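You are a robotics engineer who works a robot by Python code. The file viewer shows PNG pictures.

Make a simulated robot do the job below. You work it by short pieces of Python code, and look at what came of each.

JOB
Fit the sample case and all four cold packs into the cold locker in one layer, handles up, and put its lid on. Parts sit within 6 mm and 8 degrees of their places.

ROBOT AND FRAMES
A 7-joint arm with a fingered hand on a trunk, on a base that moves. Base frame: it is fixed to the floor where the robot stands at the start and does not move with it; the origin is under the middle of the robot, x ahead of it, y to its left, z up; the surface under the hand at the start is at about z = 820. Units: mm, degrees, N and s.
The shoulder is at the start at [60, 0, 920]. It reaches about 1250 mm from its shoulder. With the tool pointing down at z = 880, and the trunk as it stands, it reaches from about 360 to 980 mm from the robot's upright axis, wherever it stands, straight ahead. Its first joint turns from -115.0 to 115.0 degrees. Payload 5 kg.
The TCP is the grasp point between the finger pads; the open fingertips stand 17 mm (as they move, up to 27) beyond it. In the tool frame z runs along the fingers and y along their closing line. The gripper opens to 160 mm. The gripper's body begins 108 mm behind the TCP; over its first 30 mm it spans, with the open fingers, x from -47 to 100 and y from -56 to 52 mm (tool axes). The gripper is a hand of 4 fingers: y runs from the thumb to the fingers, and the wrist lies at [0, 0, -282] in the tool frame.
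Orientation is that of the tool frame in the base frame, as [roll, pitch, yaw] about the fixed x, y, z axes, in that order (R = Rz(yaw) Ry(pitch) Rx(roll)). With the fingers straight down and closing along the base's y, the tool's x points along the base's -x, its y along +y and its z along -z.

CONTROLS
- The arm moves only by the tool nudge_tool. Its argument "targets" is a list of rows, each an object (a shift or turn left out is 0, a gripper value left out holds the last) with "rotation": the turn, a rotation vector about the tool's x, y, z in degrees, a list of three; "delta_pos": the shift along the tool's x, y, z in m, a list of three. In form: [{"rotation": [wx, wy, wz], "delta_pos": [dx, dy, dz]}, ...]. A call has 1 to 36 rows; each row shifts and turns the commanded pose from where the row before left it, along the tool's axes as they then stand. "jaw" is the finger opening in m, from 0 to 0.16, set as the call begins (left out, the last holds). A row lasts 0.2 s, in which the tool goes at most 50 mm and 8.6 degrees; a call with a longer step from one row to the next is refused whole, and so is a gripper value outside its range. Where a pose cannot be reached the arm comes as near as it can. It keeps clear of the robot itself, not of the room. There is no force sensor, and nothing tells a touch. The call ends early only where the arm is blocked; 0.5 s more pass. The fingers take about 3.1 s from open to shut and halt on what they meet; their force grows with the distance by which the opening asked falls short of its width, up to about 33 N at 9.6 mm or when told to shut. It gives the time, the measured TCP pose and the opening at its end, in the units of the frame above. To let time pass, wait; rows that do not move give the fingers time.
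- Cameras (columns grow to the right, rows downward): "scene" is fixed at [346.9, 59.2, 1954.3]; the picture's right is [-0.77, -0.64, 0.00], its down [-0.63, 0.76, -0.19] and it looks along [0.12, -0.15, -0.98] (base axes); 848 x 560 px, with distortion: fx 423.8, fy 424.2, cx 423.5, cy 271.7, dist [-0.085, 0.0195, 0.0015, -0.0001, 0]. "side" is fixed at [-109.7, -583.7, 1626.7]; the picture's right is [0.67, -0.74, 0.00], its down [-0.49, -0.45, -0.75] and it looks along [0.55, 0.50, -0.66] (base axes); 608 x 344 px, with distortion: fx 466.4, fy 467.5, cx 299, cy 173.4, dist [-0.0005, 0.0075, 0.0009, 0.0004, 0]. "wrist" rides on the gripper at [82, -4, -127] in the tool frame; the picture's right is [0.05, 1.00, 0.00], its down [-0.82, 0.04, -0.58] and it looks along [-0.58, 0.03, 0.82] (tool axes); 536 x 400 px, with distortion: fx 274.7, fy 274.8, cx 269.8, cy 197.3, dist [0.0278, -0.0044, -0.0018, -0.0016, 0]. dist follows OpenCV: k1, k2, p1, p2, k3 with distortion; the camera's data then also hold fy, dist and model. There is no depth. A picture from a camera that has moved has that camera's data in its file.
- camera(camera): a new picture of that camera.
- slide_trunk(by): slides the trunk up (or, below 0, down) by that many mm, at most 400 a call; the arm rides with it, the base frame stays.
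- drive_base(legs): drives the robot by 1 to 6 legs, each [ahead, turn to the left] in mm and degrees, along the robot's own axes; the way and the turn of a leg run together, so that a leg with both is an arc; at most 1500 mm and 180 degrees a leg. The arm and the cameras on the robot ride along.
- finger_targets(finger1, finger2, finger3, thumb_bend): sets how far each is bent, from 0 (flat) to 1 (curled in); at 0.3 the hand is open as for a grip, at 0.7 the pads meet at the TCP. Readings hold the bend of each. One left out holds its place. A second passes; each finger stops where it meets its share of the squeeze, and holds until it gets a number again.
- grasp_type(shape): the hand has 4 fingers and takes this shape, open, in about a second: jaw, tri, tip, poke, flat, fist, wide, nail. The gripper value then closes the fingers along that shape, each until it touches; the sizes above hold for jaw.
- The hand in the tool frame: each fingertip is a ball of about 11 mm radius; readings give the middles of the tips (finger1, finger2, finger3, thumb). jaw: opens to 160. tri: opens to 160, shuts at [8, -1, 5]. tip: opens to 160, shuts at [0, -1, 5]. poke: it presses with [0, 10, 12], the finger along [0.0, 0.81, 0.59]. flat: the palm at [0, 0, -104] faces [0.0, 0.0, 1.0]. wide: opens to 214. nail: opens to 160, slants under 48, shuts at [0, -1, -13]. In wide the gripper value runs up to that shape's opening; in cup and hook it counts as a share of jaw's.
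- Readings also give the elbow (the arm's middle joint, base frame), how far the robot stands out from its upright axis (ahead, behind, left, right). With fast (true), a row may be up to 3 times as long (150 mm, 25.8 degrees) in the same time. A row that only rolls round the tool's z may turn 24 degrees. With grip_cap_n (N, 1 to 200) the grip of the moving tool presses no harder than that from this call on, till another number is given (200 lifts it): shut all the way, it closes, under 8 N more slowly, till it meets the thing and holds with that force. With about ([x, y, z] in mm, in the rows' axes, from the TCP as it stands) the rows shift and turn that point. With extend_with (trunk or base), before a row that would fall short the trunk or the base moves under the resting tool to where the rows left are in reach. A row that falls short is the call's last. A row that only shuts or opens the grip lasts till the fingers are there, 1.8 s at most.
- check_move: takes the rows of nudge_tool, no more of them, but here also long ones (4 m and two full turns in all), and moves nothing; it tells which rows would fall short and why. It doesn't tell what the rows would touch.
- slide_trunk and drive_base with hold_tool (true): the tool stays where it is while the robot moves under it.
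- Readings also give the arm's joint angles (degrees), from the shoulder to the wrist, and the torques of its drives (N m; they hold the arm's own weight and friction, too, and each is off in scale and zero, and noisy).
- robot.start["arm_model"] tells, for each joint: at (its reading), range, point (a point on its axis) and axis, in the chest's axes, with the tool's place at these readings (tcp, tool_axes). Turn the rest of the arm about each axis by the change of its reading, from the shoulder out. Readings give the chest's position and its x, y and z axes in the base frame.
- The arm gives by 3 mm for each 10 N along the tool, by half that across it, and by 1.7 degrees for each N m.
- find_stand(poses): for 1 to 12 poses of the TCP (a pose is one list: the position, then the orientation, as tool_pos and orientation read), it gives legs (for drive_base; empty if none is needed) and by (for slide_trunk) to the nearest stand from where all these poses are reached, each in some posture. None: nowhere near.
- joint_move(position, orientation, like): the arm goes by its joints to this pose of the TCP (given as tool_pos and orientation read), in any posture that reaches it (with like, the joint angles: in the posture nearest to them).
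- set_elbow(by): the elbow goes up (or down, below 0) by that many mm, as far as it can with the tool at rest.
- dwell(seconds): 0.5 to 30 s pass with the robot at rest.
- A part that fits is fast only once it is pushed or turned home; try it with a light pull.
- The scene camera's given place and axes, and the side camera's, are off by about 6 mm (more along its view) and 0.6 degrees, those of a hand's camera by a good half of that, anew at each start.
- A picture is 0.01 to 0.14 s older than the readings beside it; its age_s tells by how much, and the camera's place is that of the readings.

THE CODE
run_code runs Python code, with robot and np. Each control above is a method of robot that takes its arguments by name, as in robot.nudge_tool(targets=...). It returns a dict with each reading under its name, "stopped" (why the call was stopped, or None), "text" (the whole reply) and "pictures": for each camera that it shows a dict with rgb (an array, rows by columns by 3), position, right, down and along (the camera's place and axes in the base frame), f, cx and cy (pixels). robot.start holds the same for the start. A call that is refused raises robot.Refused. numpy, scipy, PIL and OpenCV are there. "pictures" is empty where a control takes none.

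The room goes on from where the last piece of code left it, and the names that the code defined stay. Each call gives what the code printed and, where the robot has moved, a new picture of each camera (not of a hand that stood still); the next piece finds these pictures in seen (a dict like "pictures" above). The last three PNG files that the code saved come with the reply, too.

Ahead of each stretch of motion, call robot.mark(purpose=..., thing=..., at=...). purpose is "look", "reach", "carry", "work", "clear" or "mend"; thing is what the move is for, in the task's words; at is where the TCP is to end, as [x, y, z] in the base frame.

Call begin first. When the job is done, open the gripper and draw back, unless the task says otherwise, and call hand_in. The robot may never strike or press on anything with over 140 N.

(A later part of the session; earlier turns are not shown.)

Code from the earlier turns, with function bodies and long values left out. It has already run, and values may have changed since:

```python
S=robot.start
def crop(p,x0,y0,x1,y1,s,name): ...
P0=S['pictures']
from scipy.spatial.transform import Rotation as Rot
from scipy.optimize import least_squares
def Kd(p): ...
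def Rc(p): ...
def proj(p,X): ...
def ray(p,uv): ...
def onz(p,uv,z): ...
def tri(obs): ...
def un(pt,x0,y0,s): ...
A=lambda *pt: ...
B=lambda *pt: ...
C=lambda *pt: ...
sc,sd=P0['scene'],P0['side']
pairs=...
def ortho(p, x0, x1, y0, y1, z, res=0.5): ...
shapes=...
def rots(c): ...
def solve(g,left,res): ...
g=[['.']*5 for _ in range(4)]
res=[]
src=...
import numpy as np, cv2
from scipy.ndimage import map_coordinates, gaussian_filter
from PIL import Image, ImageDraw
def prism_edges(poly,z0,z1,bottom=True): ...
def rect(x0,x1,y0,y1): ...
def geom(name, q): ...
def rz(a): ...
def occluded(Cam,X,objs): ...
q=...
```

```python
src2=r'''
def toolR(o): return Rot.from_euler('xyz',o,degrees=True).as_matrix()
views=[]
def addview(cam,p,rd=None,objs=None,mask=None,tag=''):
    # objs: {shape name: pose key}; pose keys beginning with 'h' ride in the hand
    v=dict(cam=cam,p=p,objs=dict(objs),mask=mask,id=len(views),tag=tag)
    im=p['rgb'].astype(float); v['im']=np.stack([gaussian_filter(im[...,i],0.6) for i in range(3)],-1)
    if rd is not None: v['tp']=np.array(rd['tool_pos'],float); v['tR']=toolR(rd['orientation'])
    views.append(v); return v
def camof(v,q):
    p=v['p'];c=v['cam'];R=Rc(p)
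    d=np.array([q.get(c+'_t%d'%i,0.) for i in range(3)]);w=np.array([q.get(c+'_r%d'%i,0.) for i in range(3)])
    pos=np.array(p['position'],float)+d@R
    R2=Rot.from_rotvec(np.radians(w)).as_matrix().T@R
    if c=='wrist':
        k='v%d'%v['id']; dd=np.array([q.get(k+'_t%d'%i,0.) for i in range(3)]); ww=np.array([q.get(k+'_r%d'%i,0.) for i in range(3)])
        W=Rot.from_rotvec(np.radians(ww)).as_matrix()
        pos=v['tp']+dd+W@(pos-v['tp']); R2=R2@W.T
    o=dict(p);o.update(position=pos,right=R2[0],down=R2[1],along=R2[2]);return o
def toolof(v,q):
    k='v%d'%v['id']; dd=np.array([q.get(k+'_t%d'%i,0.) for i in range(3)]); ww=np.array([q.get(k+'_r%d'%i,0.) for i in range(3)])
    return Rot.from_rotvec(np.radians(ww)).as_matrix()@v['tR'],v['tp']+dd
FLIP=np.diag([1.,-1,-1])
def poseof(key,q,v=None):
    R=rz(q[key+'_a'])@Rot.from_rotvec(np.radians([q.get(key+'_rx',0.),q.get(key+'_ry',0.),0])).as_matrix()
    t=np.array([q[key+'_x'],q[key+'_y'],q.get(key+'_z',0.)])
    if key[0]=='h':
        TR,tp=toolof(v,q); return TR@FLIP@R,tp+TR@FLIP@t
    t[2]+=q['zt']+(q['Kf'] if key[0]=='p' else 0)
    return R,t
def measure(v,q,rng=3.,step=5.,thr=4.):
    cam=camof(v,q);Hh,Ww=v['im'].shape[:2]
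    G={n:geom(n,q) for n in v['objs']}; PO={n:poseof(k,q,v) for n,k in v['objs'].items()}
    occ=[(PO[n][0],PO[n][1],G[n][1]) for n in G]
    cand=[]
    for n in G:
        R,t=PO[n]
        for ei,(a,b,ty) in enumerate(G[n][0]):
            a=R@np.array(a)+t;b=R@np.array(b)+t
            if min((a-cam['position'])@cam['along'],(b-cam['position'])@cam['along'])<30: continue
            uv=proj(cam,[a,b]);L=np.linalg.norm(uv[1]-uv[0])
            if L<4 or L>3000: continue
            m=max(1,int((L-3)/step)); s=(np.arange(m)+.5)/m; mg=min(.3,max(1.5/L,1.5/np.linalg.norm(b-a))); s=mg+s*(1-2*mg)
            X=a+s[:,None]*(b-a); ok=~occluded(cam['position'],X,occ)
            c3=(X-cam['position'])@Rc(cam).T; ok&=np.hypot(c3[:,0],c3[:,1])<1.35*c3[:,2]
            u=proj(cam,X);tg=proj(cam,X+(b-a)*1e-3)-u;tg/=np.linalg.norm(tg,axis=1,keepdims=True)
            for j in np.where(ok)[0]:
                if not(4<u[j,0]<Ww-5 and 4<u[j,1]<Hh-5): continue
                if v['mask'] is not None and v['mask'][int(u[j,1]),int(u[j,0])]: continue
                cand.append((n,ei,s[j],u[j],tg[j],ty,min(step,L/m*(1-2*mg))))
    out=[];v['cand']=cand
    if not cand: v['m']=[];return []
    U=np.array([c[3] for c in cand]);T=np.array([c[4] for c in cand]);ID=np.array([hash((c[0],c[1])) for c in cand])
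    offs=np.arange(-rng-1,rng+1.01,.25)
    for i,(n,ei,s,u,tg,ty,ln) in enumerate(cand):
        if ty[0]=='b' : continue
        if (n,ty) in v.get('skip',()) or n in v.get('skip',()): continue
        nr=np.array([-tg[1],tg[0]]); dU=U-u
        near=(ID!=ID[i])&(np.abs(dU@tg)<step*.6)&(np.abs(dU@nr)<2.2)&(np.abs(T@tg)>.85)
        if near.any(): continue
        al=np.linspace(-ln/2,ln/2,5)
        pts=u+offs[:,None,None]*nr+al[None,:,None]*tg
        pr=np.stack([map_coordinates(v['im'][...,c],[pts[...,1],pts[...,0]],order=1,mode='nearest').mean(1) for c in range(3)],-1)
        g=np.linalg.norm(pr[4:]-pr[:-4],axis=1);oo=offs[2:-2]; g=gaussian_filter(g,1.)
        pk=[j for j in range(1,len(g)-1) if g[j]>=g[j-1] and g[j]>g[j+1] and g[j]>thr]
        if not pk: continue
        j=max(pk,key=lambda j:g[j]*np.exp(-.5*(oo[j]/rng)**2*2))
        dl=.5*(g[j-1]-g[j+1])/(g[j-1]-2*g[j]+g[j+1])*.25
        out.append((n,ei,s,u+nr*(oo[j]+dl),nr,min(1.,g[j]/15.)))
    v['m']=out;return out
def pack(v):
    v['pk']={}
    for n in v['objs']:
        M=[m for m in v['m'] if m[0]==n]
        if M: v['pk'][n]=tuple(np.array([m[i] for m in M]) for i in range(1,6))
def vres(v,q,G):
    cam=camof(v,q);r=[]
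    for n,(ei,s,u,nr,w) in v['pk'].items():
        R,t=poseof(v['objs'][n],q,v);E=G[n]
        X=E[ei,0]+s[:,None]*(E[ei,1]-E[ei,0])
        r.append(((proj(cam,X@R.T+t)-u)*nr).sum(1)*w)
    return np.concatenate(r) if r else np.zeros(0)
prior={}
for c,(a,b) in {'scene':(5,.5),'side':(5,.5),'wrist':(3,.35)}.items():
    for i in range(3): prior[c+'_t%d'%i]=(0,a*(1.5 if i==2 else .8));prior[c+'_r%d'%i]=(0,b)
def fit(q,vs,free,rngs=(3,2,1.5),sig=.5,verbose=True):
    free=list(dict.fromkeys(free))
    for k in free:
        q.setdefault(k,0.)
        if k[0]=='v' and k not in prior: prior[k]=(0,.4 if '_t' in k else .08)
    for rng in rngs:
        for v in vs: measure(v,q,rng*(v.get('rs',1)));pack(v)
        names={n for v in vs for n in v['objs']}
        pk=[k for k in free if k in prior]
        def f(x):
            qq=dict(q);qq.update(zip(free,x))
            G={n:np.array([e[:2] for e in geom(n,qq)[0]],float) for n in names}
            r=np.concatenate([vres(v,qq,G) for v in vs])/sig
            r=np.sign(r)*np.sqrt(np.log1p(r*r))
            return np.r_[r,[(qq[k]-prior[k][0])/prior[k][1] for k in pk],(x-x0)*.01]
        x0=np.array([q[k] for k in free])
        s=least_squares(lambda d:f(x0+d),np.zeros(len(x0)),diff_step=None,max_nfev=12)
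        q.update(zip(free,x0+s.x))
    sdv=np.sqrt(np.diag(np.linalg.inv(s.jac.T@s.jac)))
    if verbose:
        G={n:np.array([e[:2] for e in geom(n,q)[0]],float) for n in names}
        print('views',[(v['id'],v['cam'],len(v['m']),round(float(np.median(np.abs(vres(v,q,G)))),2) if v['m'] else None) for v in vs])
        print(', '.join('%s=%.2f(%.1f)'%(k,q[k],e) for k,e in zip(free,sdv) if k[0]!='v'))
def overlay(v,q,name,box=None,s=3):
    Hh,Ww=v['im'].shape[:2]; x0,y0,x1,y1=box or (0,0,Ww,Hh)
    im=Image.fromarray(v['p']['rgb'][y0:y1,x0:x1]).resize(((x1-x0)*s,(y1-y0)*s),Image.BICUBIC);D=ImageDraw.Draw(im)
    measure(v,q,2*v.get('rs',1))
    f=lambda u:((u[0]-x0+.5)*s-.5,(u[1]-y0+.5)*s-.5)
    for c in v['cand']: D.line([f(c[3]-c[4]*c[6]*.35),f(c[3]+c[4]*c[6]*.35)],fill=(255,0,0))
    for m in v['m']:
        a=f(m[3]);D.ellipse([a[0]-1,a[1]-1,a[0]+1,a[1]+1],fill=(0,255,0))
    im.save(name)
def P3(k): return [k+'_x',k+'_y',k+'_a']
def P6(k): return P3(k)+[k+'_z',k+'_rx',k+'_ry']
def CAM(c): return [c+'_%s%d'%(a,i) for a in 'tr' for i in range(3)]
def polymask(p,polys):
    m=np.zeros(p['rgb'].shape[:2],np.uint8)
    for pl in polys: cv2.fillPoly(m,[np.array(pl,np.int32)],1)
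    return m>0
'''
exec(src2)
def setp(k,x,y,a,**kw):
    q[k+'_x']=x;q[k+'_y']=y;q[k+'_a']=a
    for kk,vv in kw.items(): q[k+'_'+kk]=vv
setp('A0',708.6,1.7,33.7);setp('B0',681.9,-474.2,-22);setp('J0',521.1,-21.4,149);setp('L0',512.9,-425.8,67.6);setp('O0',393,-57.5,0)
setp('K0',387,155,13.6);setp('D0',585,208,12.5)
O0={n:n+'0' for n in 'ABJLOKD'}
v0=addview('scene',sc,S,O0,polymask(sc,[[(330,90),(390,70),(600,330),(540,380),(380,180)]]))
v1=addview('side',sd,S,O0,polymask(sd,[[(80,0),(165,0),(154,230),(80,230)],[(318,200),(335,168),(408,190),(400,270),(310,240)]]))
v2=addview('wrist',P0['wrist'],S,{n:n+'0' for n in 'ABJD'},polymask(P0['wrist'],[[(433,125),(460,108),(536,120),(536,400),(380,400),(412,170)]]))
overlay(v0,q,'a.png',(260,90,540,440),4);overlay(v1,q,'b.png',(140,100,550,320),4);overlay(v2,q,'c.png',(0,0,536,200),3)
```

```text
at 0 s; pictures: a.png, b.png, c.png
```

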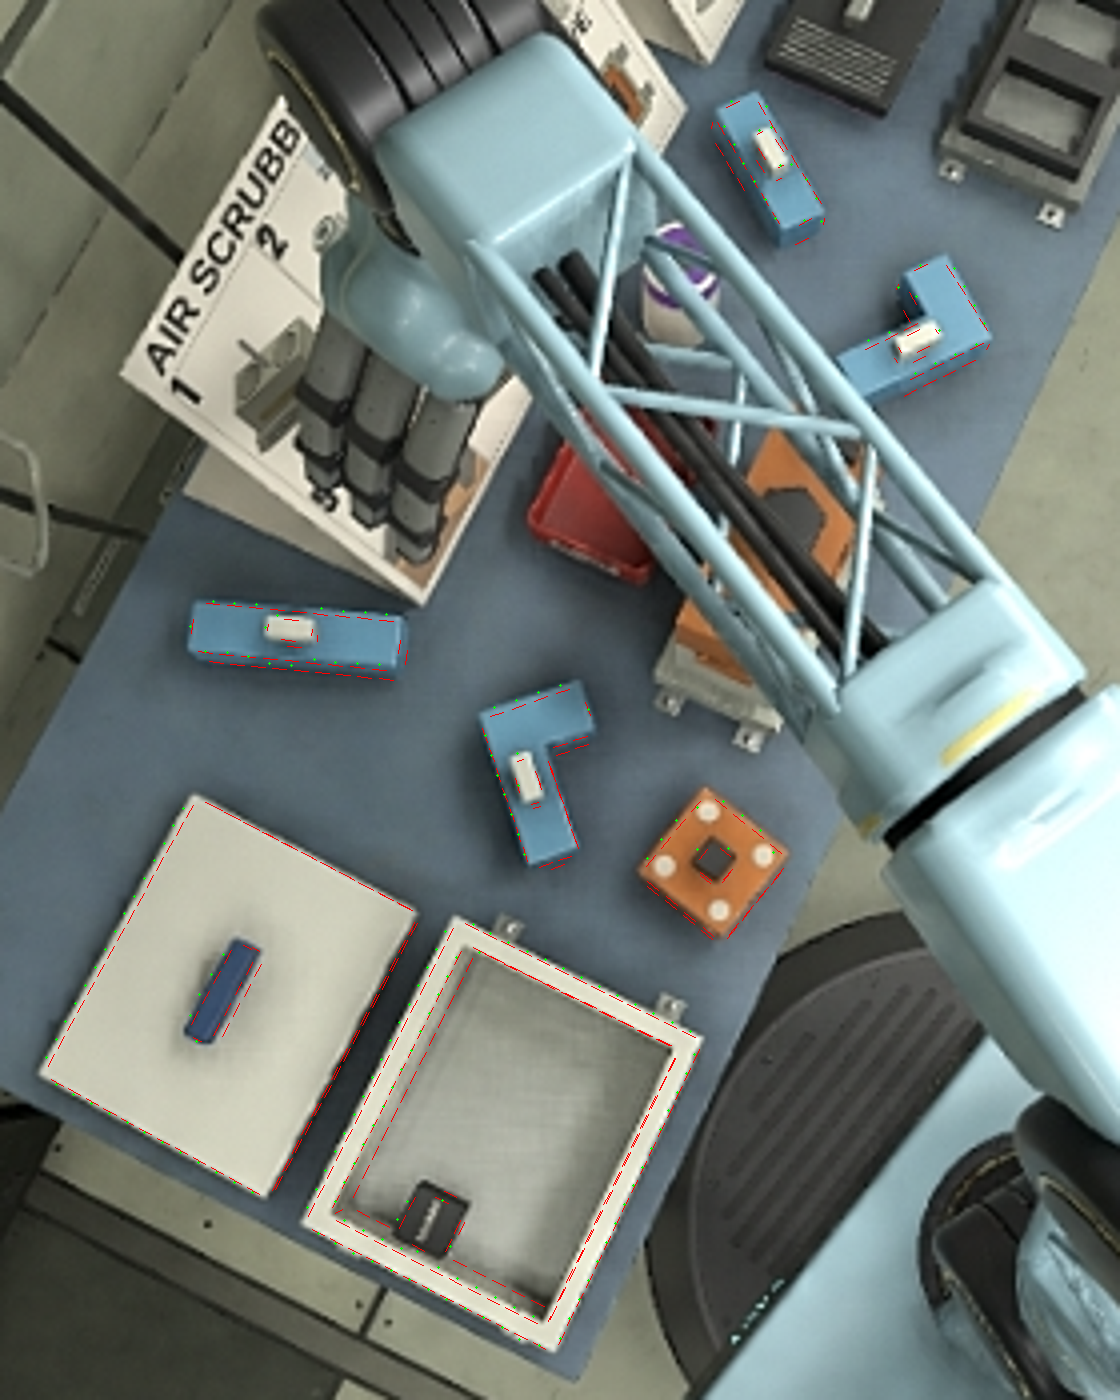

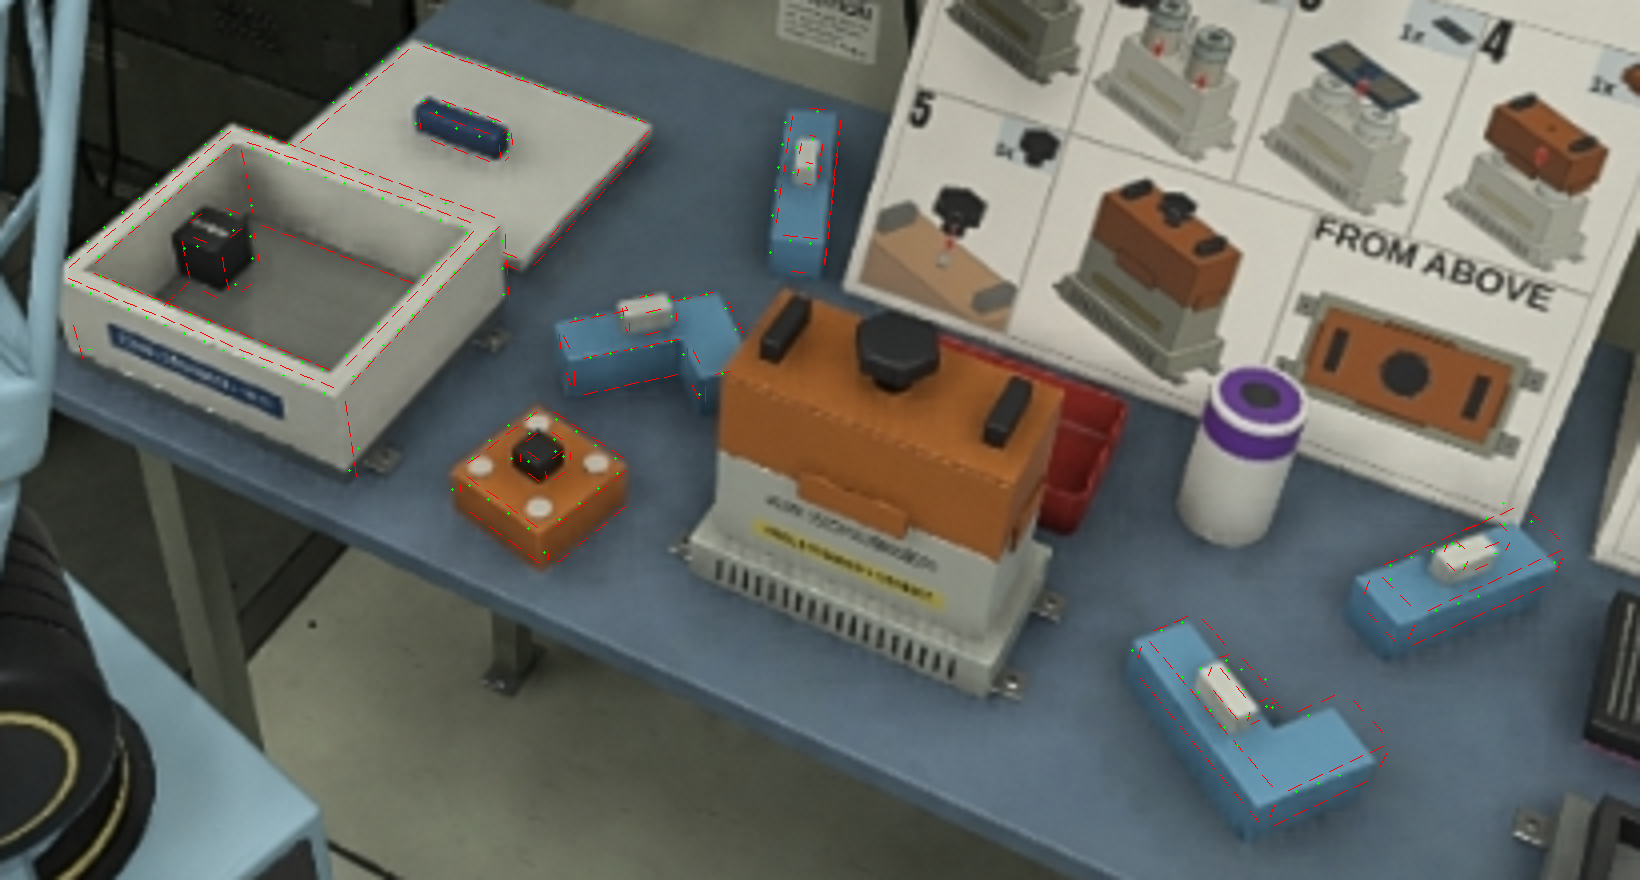

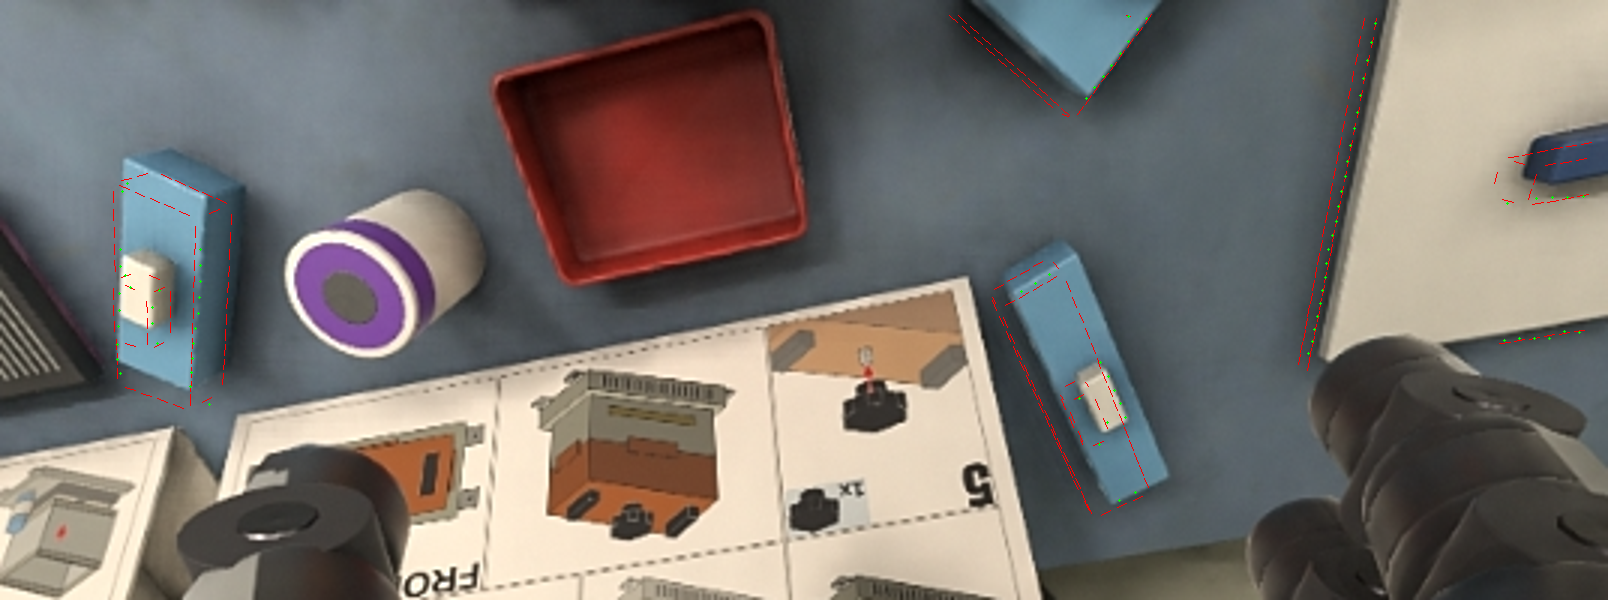

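```python
W=lambda *pt: un(pt,0,0,3)
B2=lambda *pt: un(pt,400,215,8)
def mp(n,k,q):
    c=q['cell'];w=(c-q['gap'])/2;H=q['H']
    if k=='h': return {'O':(0,0,q['HO']+q['kh']),'D':(0,0,q['Dz1']+q['Dhh']),'K':(q['Gx'],q['Gy'],q['Gh'])}.get(n,(0,0,H+q['hh']))
    sx,sy=k[:2]
    if n=='A': return (sx*(1.5*c+w),sy*w,H if len(k)==2 else 0)
    if n in 'BJL': return (sx*(c+w),(sy*w if abs(sy)==1 else np.sign(sy)*(c+w)),H if len(k)==2 else 0)
    if n=='O': return (sx*(c/2+w),sy*(c/2+w),q['HO'] if len(k)==2 else 0)
    if n=='K':
        t=q['Kt'] if len(k)==2 else 0
        return (sx*(q['Kv']/2+t),sy*(q['Ku']/2+t),q['Kh'])
    if n=='D': return (sx*q['Dv']/2,sy*q['Du']/2,q['Dz1'])
pts=[(v0,'K',(1,1),A(380,878)),(v1,'K',(1,1),B(291,154)),(v0,'K',(1,-1),A(568,494)),(v1,'K',(1,-1),B(625,281)),(v0,'K',(-1,-1),A(879,650)),(v1,'K',(-1,-1),B(418,494)),(v0,'K',(-1,1),A(695,1039)),(v1,'K',(-1,1),B(78,336)),
(v0,'K',(1,1,0),A(413,867)),(v0,'K',(1,-1,0),A(580,532)),(v0,'K',(-1,-1,0),A(841,661)),(v0,'K',(-1,1,0),A(680,1003)),(v1,'K',(1,1,0),B(293,179)),(v1,'K',(1,-1,0),B(587,286)),(v1,'K',(-1,-1,0),B(413,465)),(v1,'K',(-1,1,0),B(104,336)),
(v0,'D',(1,1),A(49,692)),(v1,'D',(1,1),B(521,50)),(v0,'D',(1,-1),A(243,343)),(v1,'D',(1,-1),B(817,157)),(v0,'D',(-1,-1),A(522,490)),(v1,'D',(-1,-1),B(652,327)),(v0,'D',(-1,1),A(333,848)),(v2,'D',(1,-1),W(1329,358)),
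(v0,'O',(1,1),A(797,437)),(v1,'O',(1,1),B(673,506)),(v0,'O',(1,-1),A(882,334)),(v1,'O',(1,-1),B(785,585)),(v0,'O',(-1,-1),A(987,415)),(v1,'O',(-1,-1),B(677,668)),(v0,'O',(-1,1),A(901,521)),(v1,'O',(-1,1),B(565,588)),(v1,'O',(-1,-1,0),B(677,712)),
(v0,'O','h',A(893,423)),(v1,'O','h',B(672,560)),(v0,'K','h',A(541,875)),(v1,'K','h',B(262,283)),(v0,'D','h',A(279,588)),(v1,'D','h',B(577,147)),
(v0,'J','h',A(658,320)),(v1,'J','h',B(805,378)),(v0,'J',(1,-1),A(662,432)),(v1,'J',(1,-1),B(694,406)),(v0,'J',(-1,-1),A(599,245)),(v1,'J',(-1,-1),B(897,367)),(v2,'J',(-1,-1),W(1089,96)),(v0,'J',(-1,2),A(724,199)),(v0,'J',(1,1),A(722,408)),
(v0,'A','h',A(362,133)),(v1,'A','h',B(1009,189)),(v2,'A','h',W(1105,402)),(v0,'A',(1,-1),A(243,101)),(v1,'A',(1,-1),B(1047,140)),(v0,'A',(1,1),A(234,160)),(v1,'A',(1,1),B(984,138)),(v2,'A',(1,-1),W(1116,504)),(v2,'A',(1,1),W(1169,477)),(v2,'A',(-1,1),W(1076,256)),(v2,'A',(-1,-1),W(1011,290)),
(v0,'B','h',C(315,400)),(v1,'B','h',B2(851,180)),(v2,'B','h',W(138,290)),(v0,'B',(-1,-1),C(398,497)),(v1,'B',(-1,-1),B2(720,330)),(v2,'B',(-1,-1),W(124,158)),(v0,'B',(1,-1),C(295,315)),(v1,'B',(1,-1),B2(1033,212)),(v2,'B',(1,-1),W(117,359)),(v2,'B',(1,1),W(190,389)),(v2,'B',(-1,1),W(206,197)),(v1,'B',(-1,1),B2(632,235)),(v2,'B',(-1,1,0),W(245,186)),(v1,'B',(-1,-1,0),B2(697,402)),
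(v0,'L','h',C(535,682)),(v1,'L','h',B2(376,460)),(v0,'L',(-1,1),C(650,685)),(v1,'L',(-1,1),B2(432,693)),(v0,'L',(-1,-2),C(579,561)),(v1,'L',(-1,-2),B2(671,603)),(v1,'L',(1,1),B2(187,365)),(v1,'L',(1,-1),B2(295,322)),(v1,'L',(-1,1,0),B2(417,765))]
def ptfit(q,pts,free,verbose=True):
    for k in free: q.setdefault(k,0.)
    x0=np.array([q[k] for k in free]);pk=[k for k in free if k in prior]
    def f(d):
        qq=dict(q);qq.update(zip(free,x0+d));r=[];cams={}
        for v,n,k,uv in pts:
            if v['id'] not in cams: cams[v['id']]=camof(v,qq)
            R,t=poseof(v['objs'][n],qq,v); r+=list((proj(cams[v['id']],R@np.array(mp(n,k,qq))+t)[0]-uv)/.5)
        return np.r_[r,[(qq[k]-prior[k][0])/prior[k][1] for k in pk],d*.01]
    s=least_squares(f,np.zeros(len(x0)),loss='soft_l1');q.update(zip(free,x0+s.x))
    if verbose: print(', '.join('%s=%.1f'%(k,q[k]) for k in free)); print('max res',np.abs(s.fun[:2*len(pts)]).max()*.5,np.std(s.fun[:2*len(pts)])*.5)
prior['zt']=(820,3)
POS=sum([P3(n+'0') for n in 'ABJLOKD'],[])
ptfit(q,pts,POS+CAM('scene')+CAM('side')+CAM('wrist')+'zt cell gap H hh HO kh Kv Ku Kt Kh Gx Gy Gh Dv Du Dz1 Dhh'.split())
DIM='zt cell gap H hl hw hh HO kw kh Kv Ku Kt Kh Gw Gx Gy Gh Dv Du Dz1 Dhw Dhl Dhh'.split()
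fit(q,views,POS+CAM('scene')+CAM('side')+CAM('wrist')+DIM,rngs=(1.5,1.5))
overlay(v0,q,'a.png',(260,90,540,440),4);overlay(v1,q,'b.png',(140,100,550,320),4);overlay(v2,q,'c.png',(0,0,536,200),3)
```

```text
A0_x=699.2, A0_y=2.7, A0_a=35.0, B0_x=669.6, B0_y=-471.1, B0_a=-24.9, J0_x=513.4, J0_y=-20.6, J0_a=148.7, L0_x=502.6, L0_y=-423.5, L0_a=65.1, O0_x=385.9, O0_y=-56.7, O0_a=0.4, K0_x=379.2, K0_y=158.0, K0_a=13.6, D0_x=576.7, D0_y=210.0, D0_a=12.2, scene_t0=0.9, scene_t1=1.4, scene_t2=1.6, scene_r0=-0.4, scene_r1=0.3, scene_r2=0.2, side_t0=0.5, side_t1=-0.8, side_t2=-2.2, side_r0=-0.2, side_r1=-0.2, side_r2=-0.6, wrist_t0=-0.1, wrist_t1=0.2, wrist_t2=1.6, wrist_r0=0.1, wrist_r1=-0.5, wrist_r2=-0.0, zt=820.2, cell=35.9, gap=2.2, H=30.6, hh=17.0, HO=29.7, kh=16.5, Kv=145.0, Ku=180.8, Kt=13.0, Kh=72.0, Gx=16.1, Gy=70.3, Gh=49.0, Dv=170.6, Du=206.5, Dz1=16.2, Dhh=21.2
max res 2.2841460471636594 0.376985130607249
views [(0, 'scene', 194, 0.06), (1, 'side', 238, 0.09), (2, 'wrist', 123, 0.06)]
A0_x=699.17(4.1), A0_y=3.59(2.9), A0_a=34.96(0.3), B0_x=670.62(3.9), B0_y=-470.08(3.4), B0_a=-24.69(0.3), J0_x=513.60(3.3), J0_y=-20.06(2.6), J0_a=148.55(0.5), L0_x=503.76(3.2), L0_y=-422.29(3.0), L0_a=64.96(0.5), O0_x=385.85(3.0), O0_y=-56.55(2.5), O0_a=1.24(1.0), K0_x=379.39(3.2), K0_y=158.48(3.4), K0_a=13.69(0.2), D0_x=577.06(3.8), D0_y=211.29(3.9), D0_a=12.59(0.3), scene_t0=1.44(3.4), scene_t1=1.65(3.2), scene_t2=1.06(5.0), scene_r0=-0.41(0.2), scene_r1=0.23(0.2), scene_r2=0.01(0.2), side_t0=-1.11(3.1), side_t1=-0.49(3.1), side_t2=0.36(5.3), side_r0=-0.13(0.1), side_r1=-0.07(0.2), side_r2=-0.71(0.2), wrist_t0=-0.55(2.1), wrist_t1=0.80(2.1), wrist_t2=1.48(3.8), wrist_r0=0.06(0.2), wrist_r1=-0.31(0.2), wrist_r2=-0.02(0.2), zt=819.99(3.0), cell=36.01(0.3), gap=1.84(0.4), H=30.70(6.1),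 hl=31.49(0.6), hw=13.05(0.5), hh=17.13(0.4), HO=30.30(6.0), kw=21.19(0.9), kh=17.75(1.2), Kv=144.83(1.1), Ku=181.00(1.4), Kt=14.12(0.3), Kh=71.24(5.7), Gw=33.99(1.4), Gx=19.02(1.2), Gy=74.63(1.4), Gh=44.11(6.2), Dv=172.11(1.8), Du=208.49(1.7), Dz1=16.47(6.4), Dhw=19.60(0.8), Dhl=66.49(1.7), Dhh=19.73(0.9)
at 0 s; pictures: a.png, b.png, c.png
```

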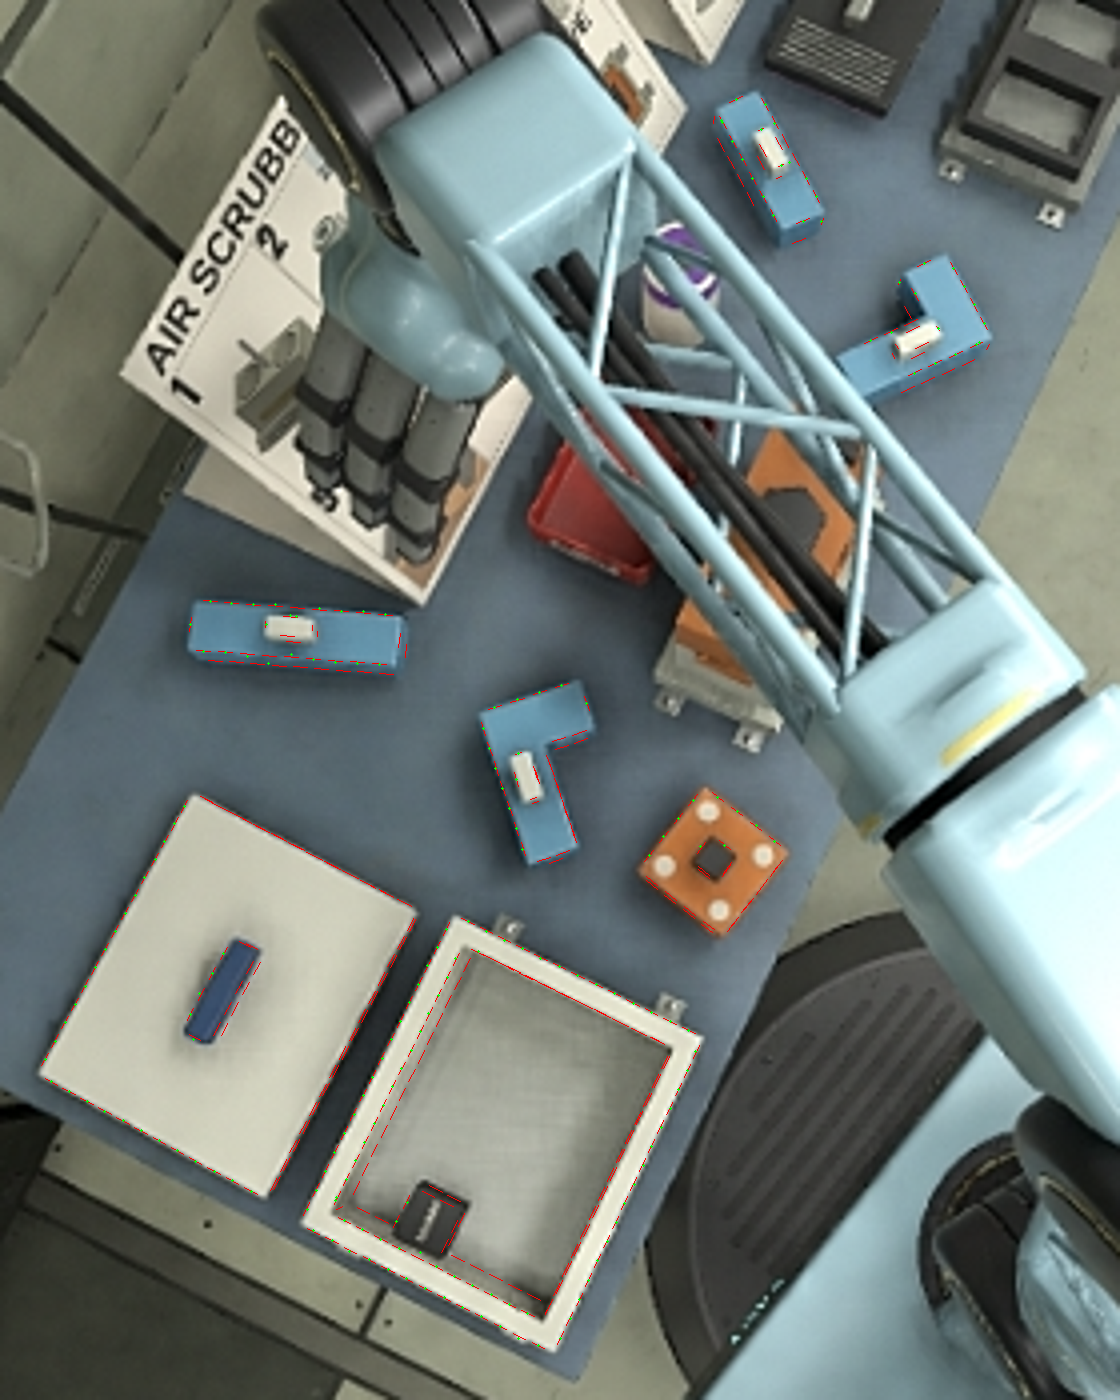

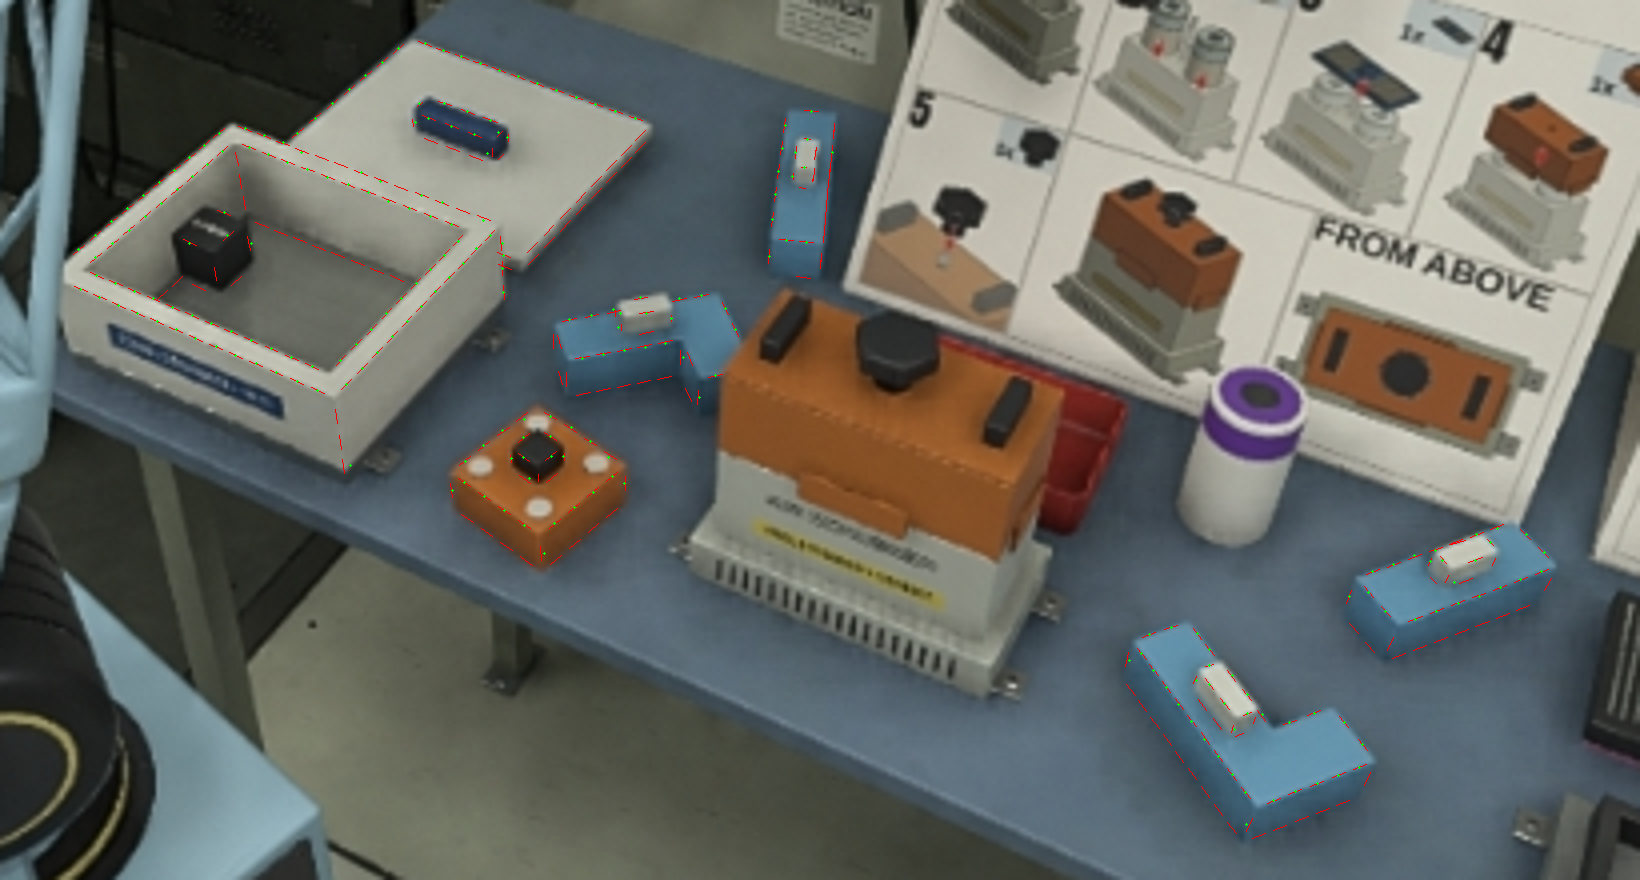

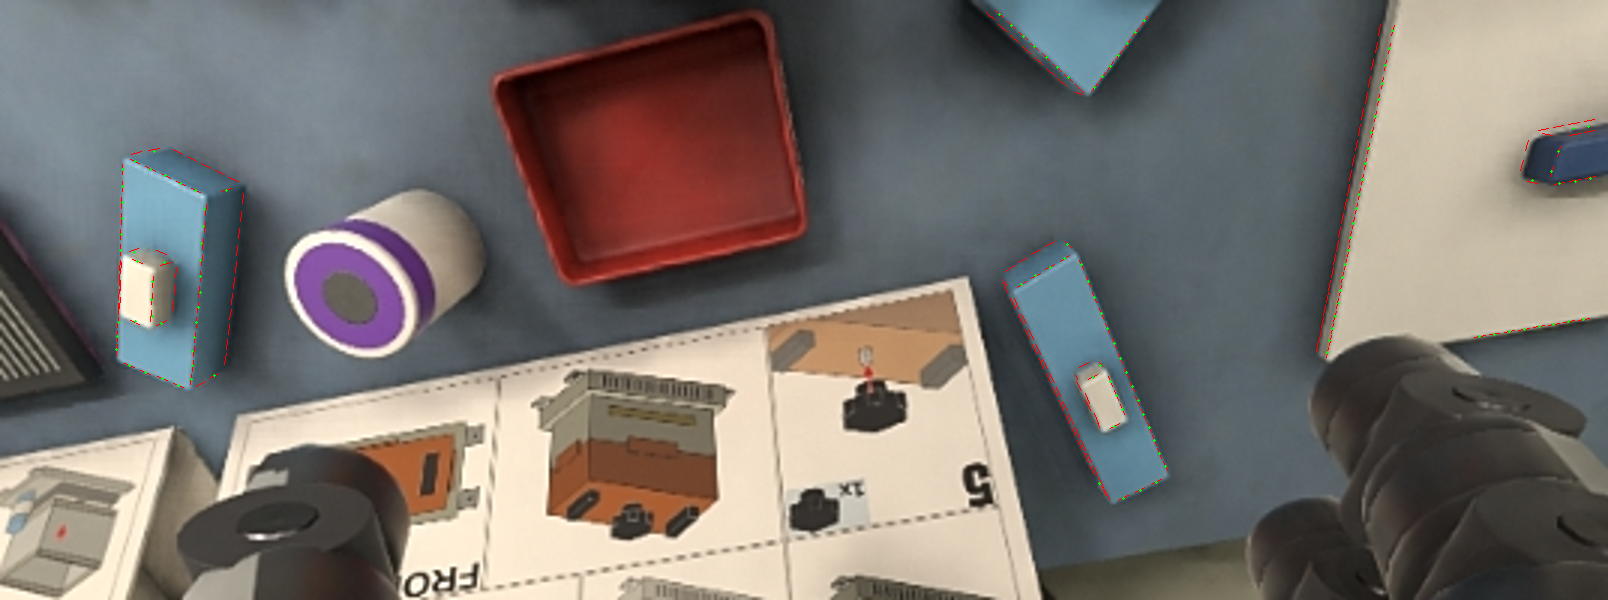

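```python
c0,c1,c2=[camof(v,q) for v in views[:3]]
SC=lambda *pt: un(pt,260,90,4); SD=lambda *pt: un(pt,140,100,4)
print('poster TL',*tri([(c0,SC(121,372)),(c1,(386,56.5)),(c2,(367,292))]))
print('poster BL',*tri([(c0,SC(423,604)),(c1,SD(844,288)),(c2,W(968,278))]))
print('poster BR',*tri([(c0,SC(686,109)),(c1,SD(1520,522)),(c2,W(238,415))]))
print('can',*tri([(c1,SD(1259,396)),(c2,W(350,297))]))
print('scrub knob',*tri([(c0,SC(790,520)),(c1,SD(898,337))]))
print('scrub corner',*tri([(c0,SC(773,428)),(c1,SD(1066,389))]))
print('scrub corners',onz(c1,[SD(720,369),SD(783,289),SD(1003,485),SD(1066,389)],950))
print('poster2 BL',onz(c0,[SC(707,63)],822))
crop(sd,320,0,450,120,8,'a.png'); crop(sc,310,50,420,240,6,'b.png')
ang=q['K0_a'];Kc=np.array([q['K0_x'],q['K0_y']]);Rk=rz(ang)[:2,:2]
slot={'A':(54,18),'B':(18,-72),'J':(-54,36),'L':(-18,-36),'O':(0,18)}
poses=[[*(Kc+Rk@np.array(s)),880,180,0,y] for (n,s),y in zip(slot.items(),(193.7,103.7,193.7,103.7,103.7))]
poses+=[[q[n+'0_x'],q[n+'0_y'],875,180,0,y] for n,y in zip('ABJLOD',(125,65,58.6,155,91,102.6))]
print(np.array(poses))
r=robot.find_stand(poses=[[float(a) for a in p] for p in poses]);print(r['text'])
```

```text
poster TL [ 799.8  -34.4 1082. ] [array([-0.2, -0.9]), array([-0.9, -0.2]), array([-1. , -1.1])]
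poster BL [652.8 -69.  822.2] [array([-0.1,  0.2]), array([-0.2, -0.1]), array([-0.7,  0.1])]
poster BR [ 751.2 -475.4  826.8] [array([-0. , -0.4]), array([-1.1,  0.5]), array([-0.6,  0.8])]
can [ 652.1 -346.5  913.1] [array([ 0.1, -0.1]), array([ 0.2, -0.2])]
scrub knob [ 472.4 -224.9 1000.7] [array([-0. , -0.3]), array([-0.4,  0.1])]
scrub corner [ 528.9 -283.2  960.7] [array([-0.3, -3.7]), array([-4.5,  1.2])]
scrub corners [[ 437.  -143.3  950. ]
 [ 508.1 -127.3  950. ]
 [ 470.4 -297.6  950. ]
 [ 548.4 -283.2  950. ]]
poster2 BL [[ 764.3 -516.3  822. ]]
[[ 427.6  188.7  880.   180.     0.   193.7]
 [ 413.9   92.8  880.   180.     0.   103.7]
 [ 318.4  180.7  880.   180.     0.   193.7]
 [ 370.4  119.2  880.   180.     0.   103.7]
 [ 375.1  176.   880.   180.     0.   103.7]
 [ 699.2    3.6  875.   180.     0.   125. ]
 [ 670.6 -470.1  875.   180.     0.    65. ]
 [ 513.6  -20.1  875.   180.     0.    58.6]
 [ 503.8 -422.3  875.   180.     0.   155. ]
 [ 385.8  -56.6  875.   180.     0.    91. ]
 [ 577.1  211.3  875.   180.     0.   102.6]]
legs: []
by: 0.0
at 0 s; pictures: scene, wrist, side, a.png, b.png
```

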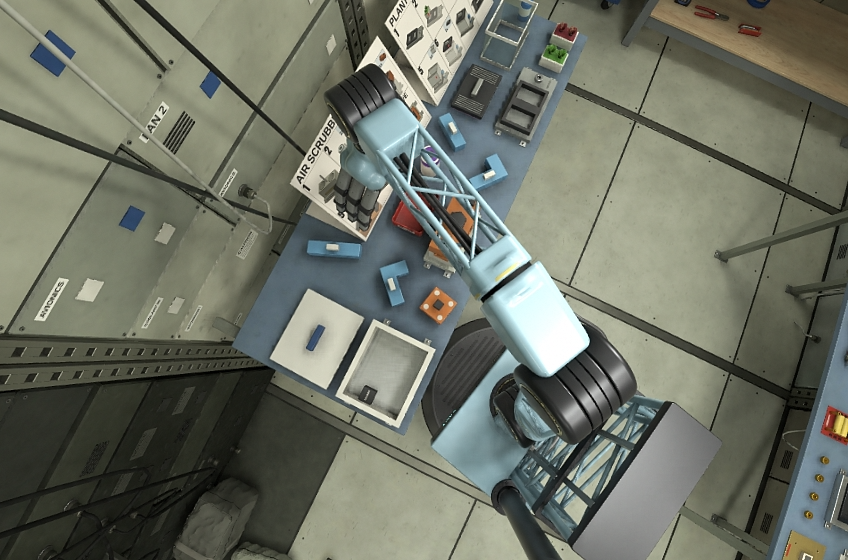

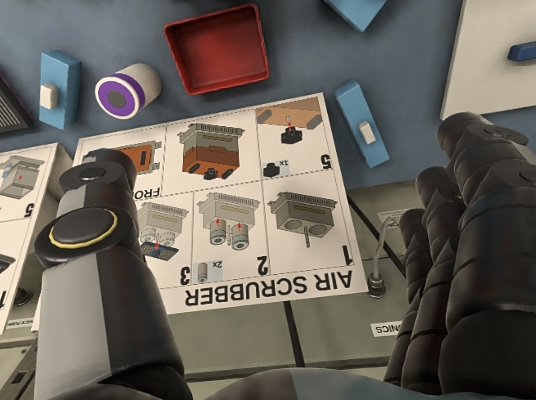

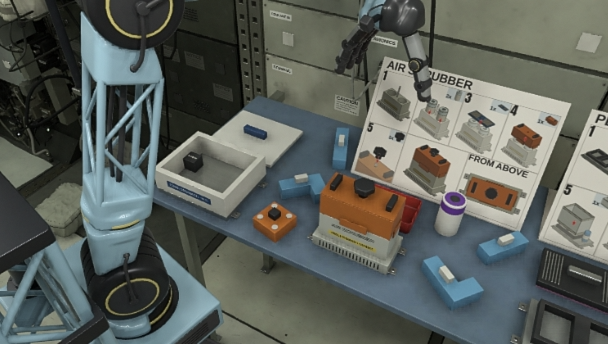

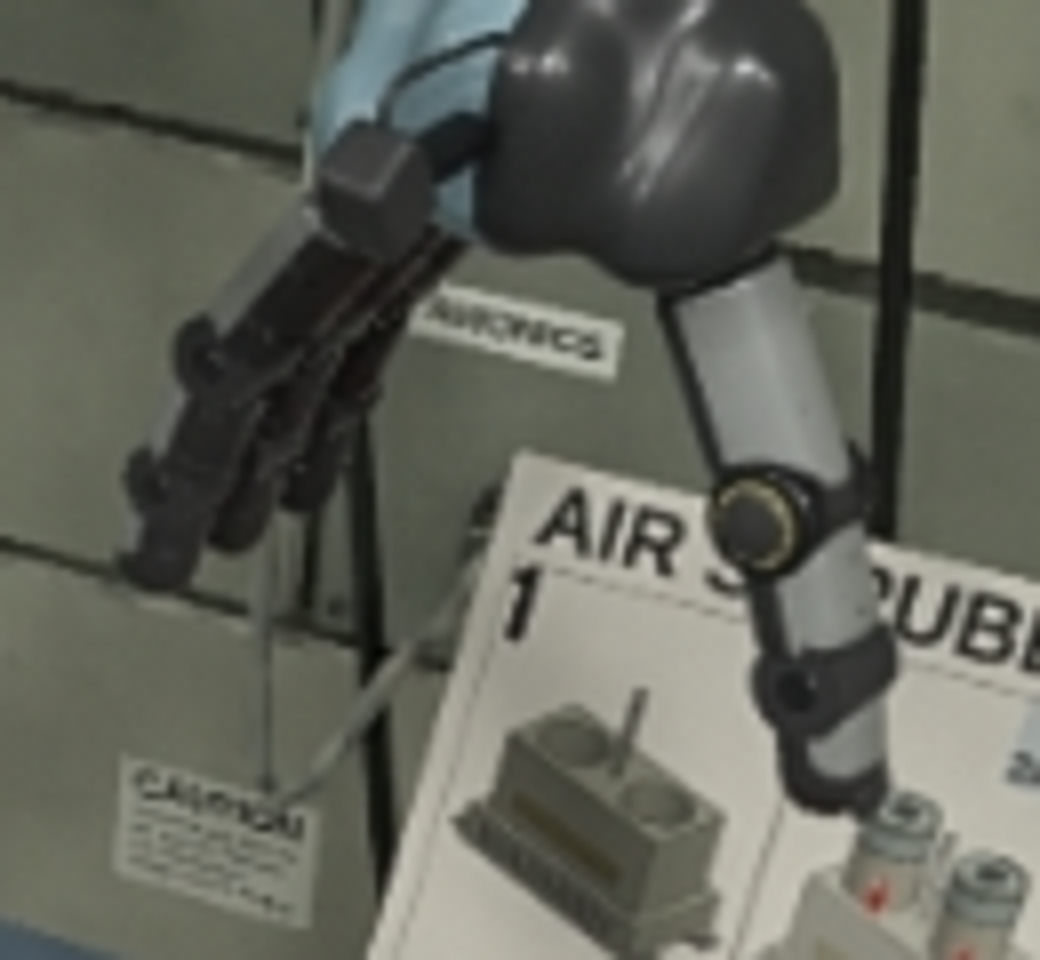

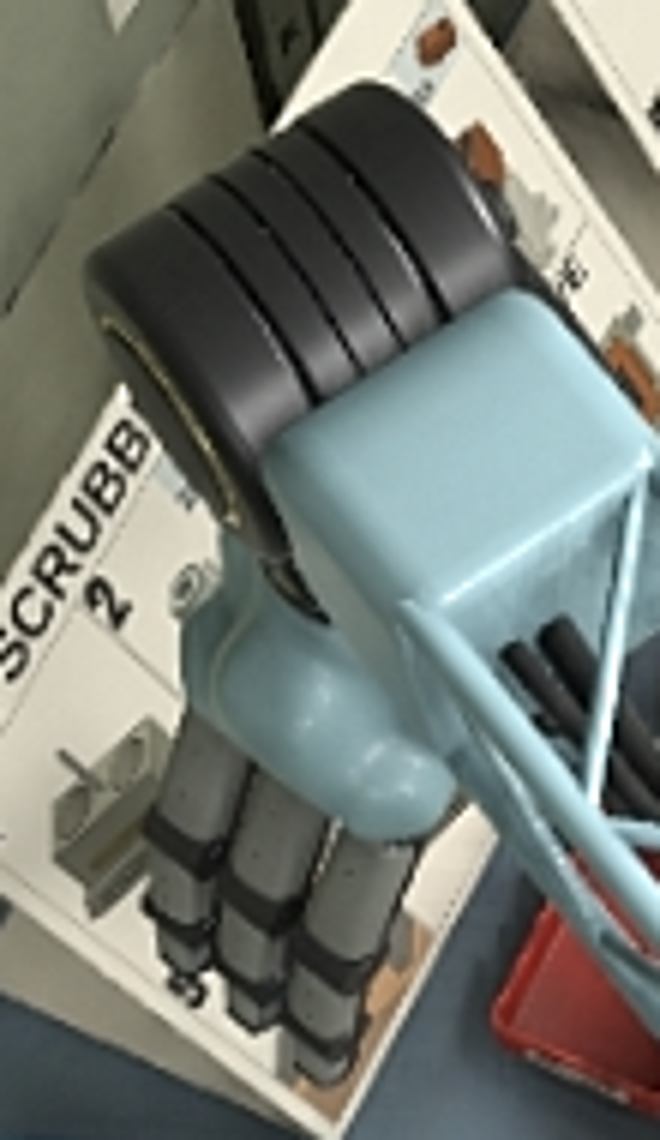

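```python
src3=r'''
from scipy.spatial.transform import Slerp
st={'rd':S}
def cur():
    rd=st['rd'];return np.array(rd['tool_pos'],float),toolR(rd['orientation'])
def yawof(R,near=130):
    a=np.degrees(np.arctan2(R[1,0],R[0,0]));return (a-near+180)%360-180+near
def down(yaw): return rz(yaw)@FLIP
def plan(wps,vmax=40.,wmax=8.,blend=40.,start=None,Rend=None,ramp=2.5):
    # wps: (x,y,z,yaw); rounded corners; eased speed
    p0,R0=start or cur(); y0=yawof(R0)
    Wp=[np.r_[p0,y0]]+[np.array(w,float) for w in wps]
    pts=[Wp[0]]
    for i in range(1,len(Wp)-1):
        a,b,c=Wp[i-1:i+2]; la=np.linalg.norm((b-a)[:3]);lc=np.linalg.norm((c-b)[:3])
        bl=blend[i-1] if np.ndim(blend) else blend
        s=b+(a-b)*min(.5,bl/max(la,1e-6));e=b+(c-b)*min(.5,bl/max(lc,1e-6))
        for t in np.linspace(0,1,12): pts.append((1-t)**2*s+2*t*(1-t)*b+t*t*e)
    pts.append(Wp[-1]);pts=np.array(pts);d=np.diff(pts,axis=0)
    cost=np.r_[0,np.cumsum(np.maximum(np.linalg.norm(d[:,:3],axis=1)/vmax,np.abs(d[:,3])/wmax)+1e-9)]
    n=1
    while True:
        sp=np.minimum(1,np.minimum(np.arange(n)+1,n-np.arange(n))/ramp)
        if sp.sum()>=cost[-1]: break
        n+=1
    s=np.cumsum(sp)/sp.sum()
    Q=np.stack([np.interp(s*cost[-1],cost,pts[:,k]) for k in range(4)],1)
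    e0=Rot.from_matrix(R0@down(y0).T).as_rotvec(); e1=np.zeros(3) if Rend is None else Rot.from_matrix(Rend@down(Wp[-1][3]).T).as_rotvec()
    rows=[];p,R=p0,R0
    for si,w in zip(s,Q):
        R2=Rot.from_rotvec(e0*(1-si)+e1*si).as_matrix()@down(w[3])
        rows.append({'delta_pos':[float(a) for a in R.T@(w[:3]-p)/1000],'rotation':[float(a) for a in np.degrees(Rot.from_matrix(R.T@R2).as_rotvec())]})
        p,R=w[:3],R2
    return rows
def show(r):
    print('t',r['time'],'stopped',r['stopped'],'pos',r['tool_pos'],'ori',r['orientation'],'open',r['opening'],'\n tips',r['fingertips'],'\n j',r['joint angles'],'tq',r['joint torques'],'chest',r['chest position'])
def run(rows,**kw):
    r=robot.nudge_tool(targets=rows,**kw); st['rd']=r; show(r); return r
def go(wps,jaw=None,cap=None,**kw):
    rows=plan(wps,**kw);a={}
    if jaw is not None: a['jaw']=jaw
    if cap is not None: a['grip_cap_n']=cap
    print(len(rows),'rows'); return run(rows,**a)
ZERO={'delta_pos':[0,0,0],'rotation':[0,0,0]}
'''
exec(src3)
tgt=(q['A0_x'],q['A0_y'],925,q['A0_a']+90)
wps=[(tgt[0]-8,tgt[1]+3,1020,tgt[3]),tgt]
print(robot.check_move(targets=plan(wps))['text'])
robot.mark(purpose='reach',thing='long cold pack',at=[round(a,1) for a in tgt[:3]])
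r=robot.grasp_type(shape='tip');st['rd']=r;show(r)
```

```text
every row is in reach
fingertips at the last pose, as now bent (base frame): [[756.0, 80.0, 918.0], [773.0, 56.0, 918.0], [790.0, 31.0, 918.0], [624.0, -49.0, 921.0]]
t 0.9 stopped None pos [619.8, -150.5, 1152.8] ori [-180.0, 0.0, 179.9] open 160.3 
 tips [[30.4, 123.5, -14.4], [0.1, 90.5, 6.9], [-30.2, 124.0, -14.0], [0.0, -93.1, 3.9]] 
 j [19.3, 8.7, 5.0, 83.9, -0.7, 87.4, -104.3] tq [-0.24, -21.08, -0.12, -15.77, 0.12, -0.04, 0.0] chest [0.7, -0.2, 923.9]
at 1 s; pictures: scene, wrist, side
```

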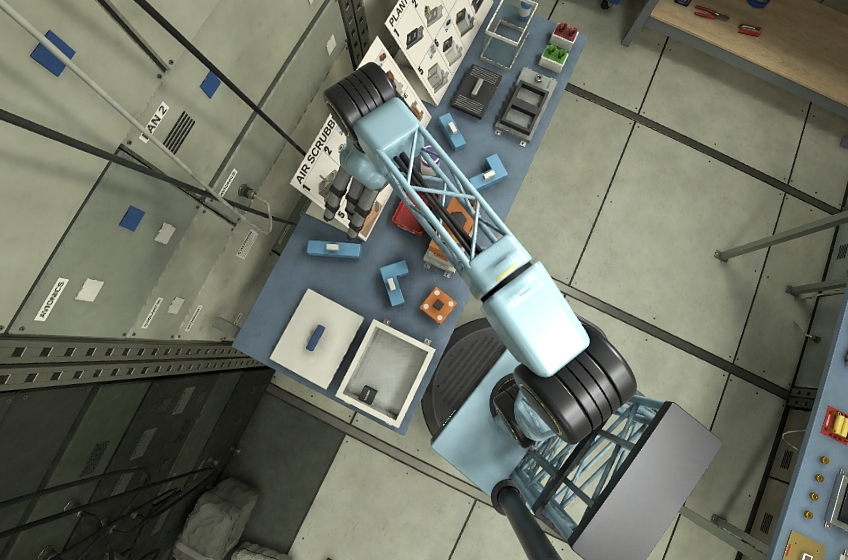

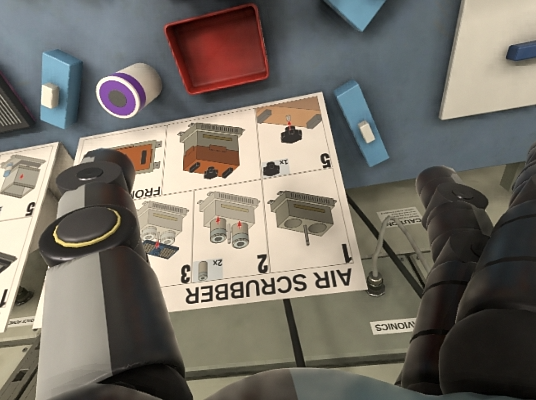

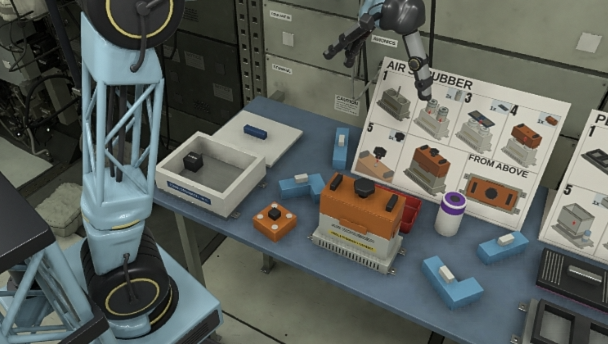

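```python
r=go(wps,jaw=0.05,blend=50)
print(r['pictures']['wrist']['position'], (r['pictures']['wrist']['position']-cur()[0])@cur()[1])
```

```text
11 rows
t 4.4 stopped None pos [700.5, 2.1, 920.4] ori [179.9, 0.0, 125.3] open 50.2 
 tips [[30.1, 122.5, -13.0], [0.6, 35.6, 5.5], [-30.2, 121.6, -13.5], [0.0, -37.5, 3.8]] 
 j [3.6, 20.1, 4.8, 97.7, -1.7, 62.2, -33.6] tq [-0.62, -26.6, -0.16, -15.48, 0.09, -0.09, 0.0] chest [0.6, -0.1, 923.9]
Traceback (most recent call last):
  File "code9", line 3, in <module>
    print(r['pictures']['wrist']['position'], (r['pictures']['wrist']['position']-cur()[0])@cur()[1])
          ~~~~~~~~~~~~~^^^^^^^^^
KeyError: 'wrist'
at 4 s; pictures: scene, wrist, side
```

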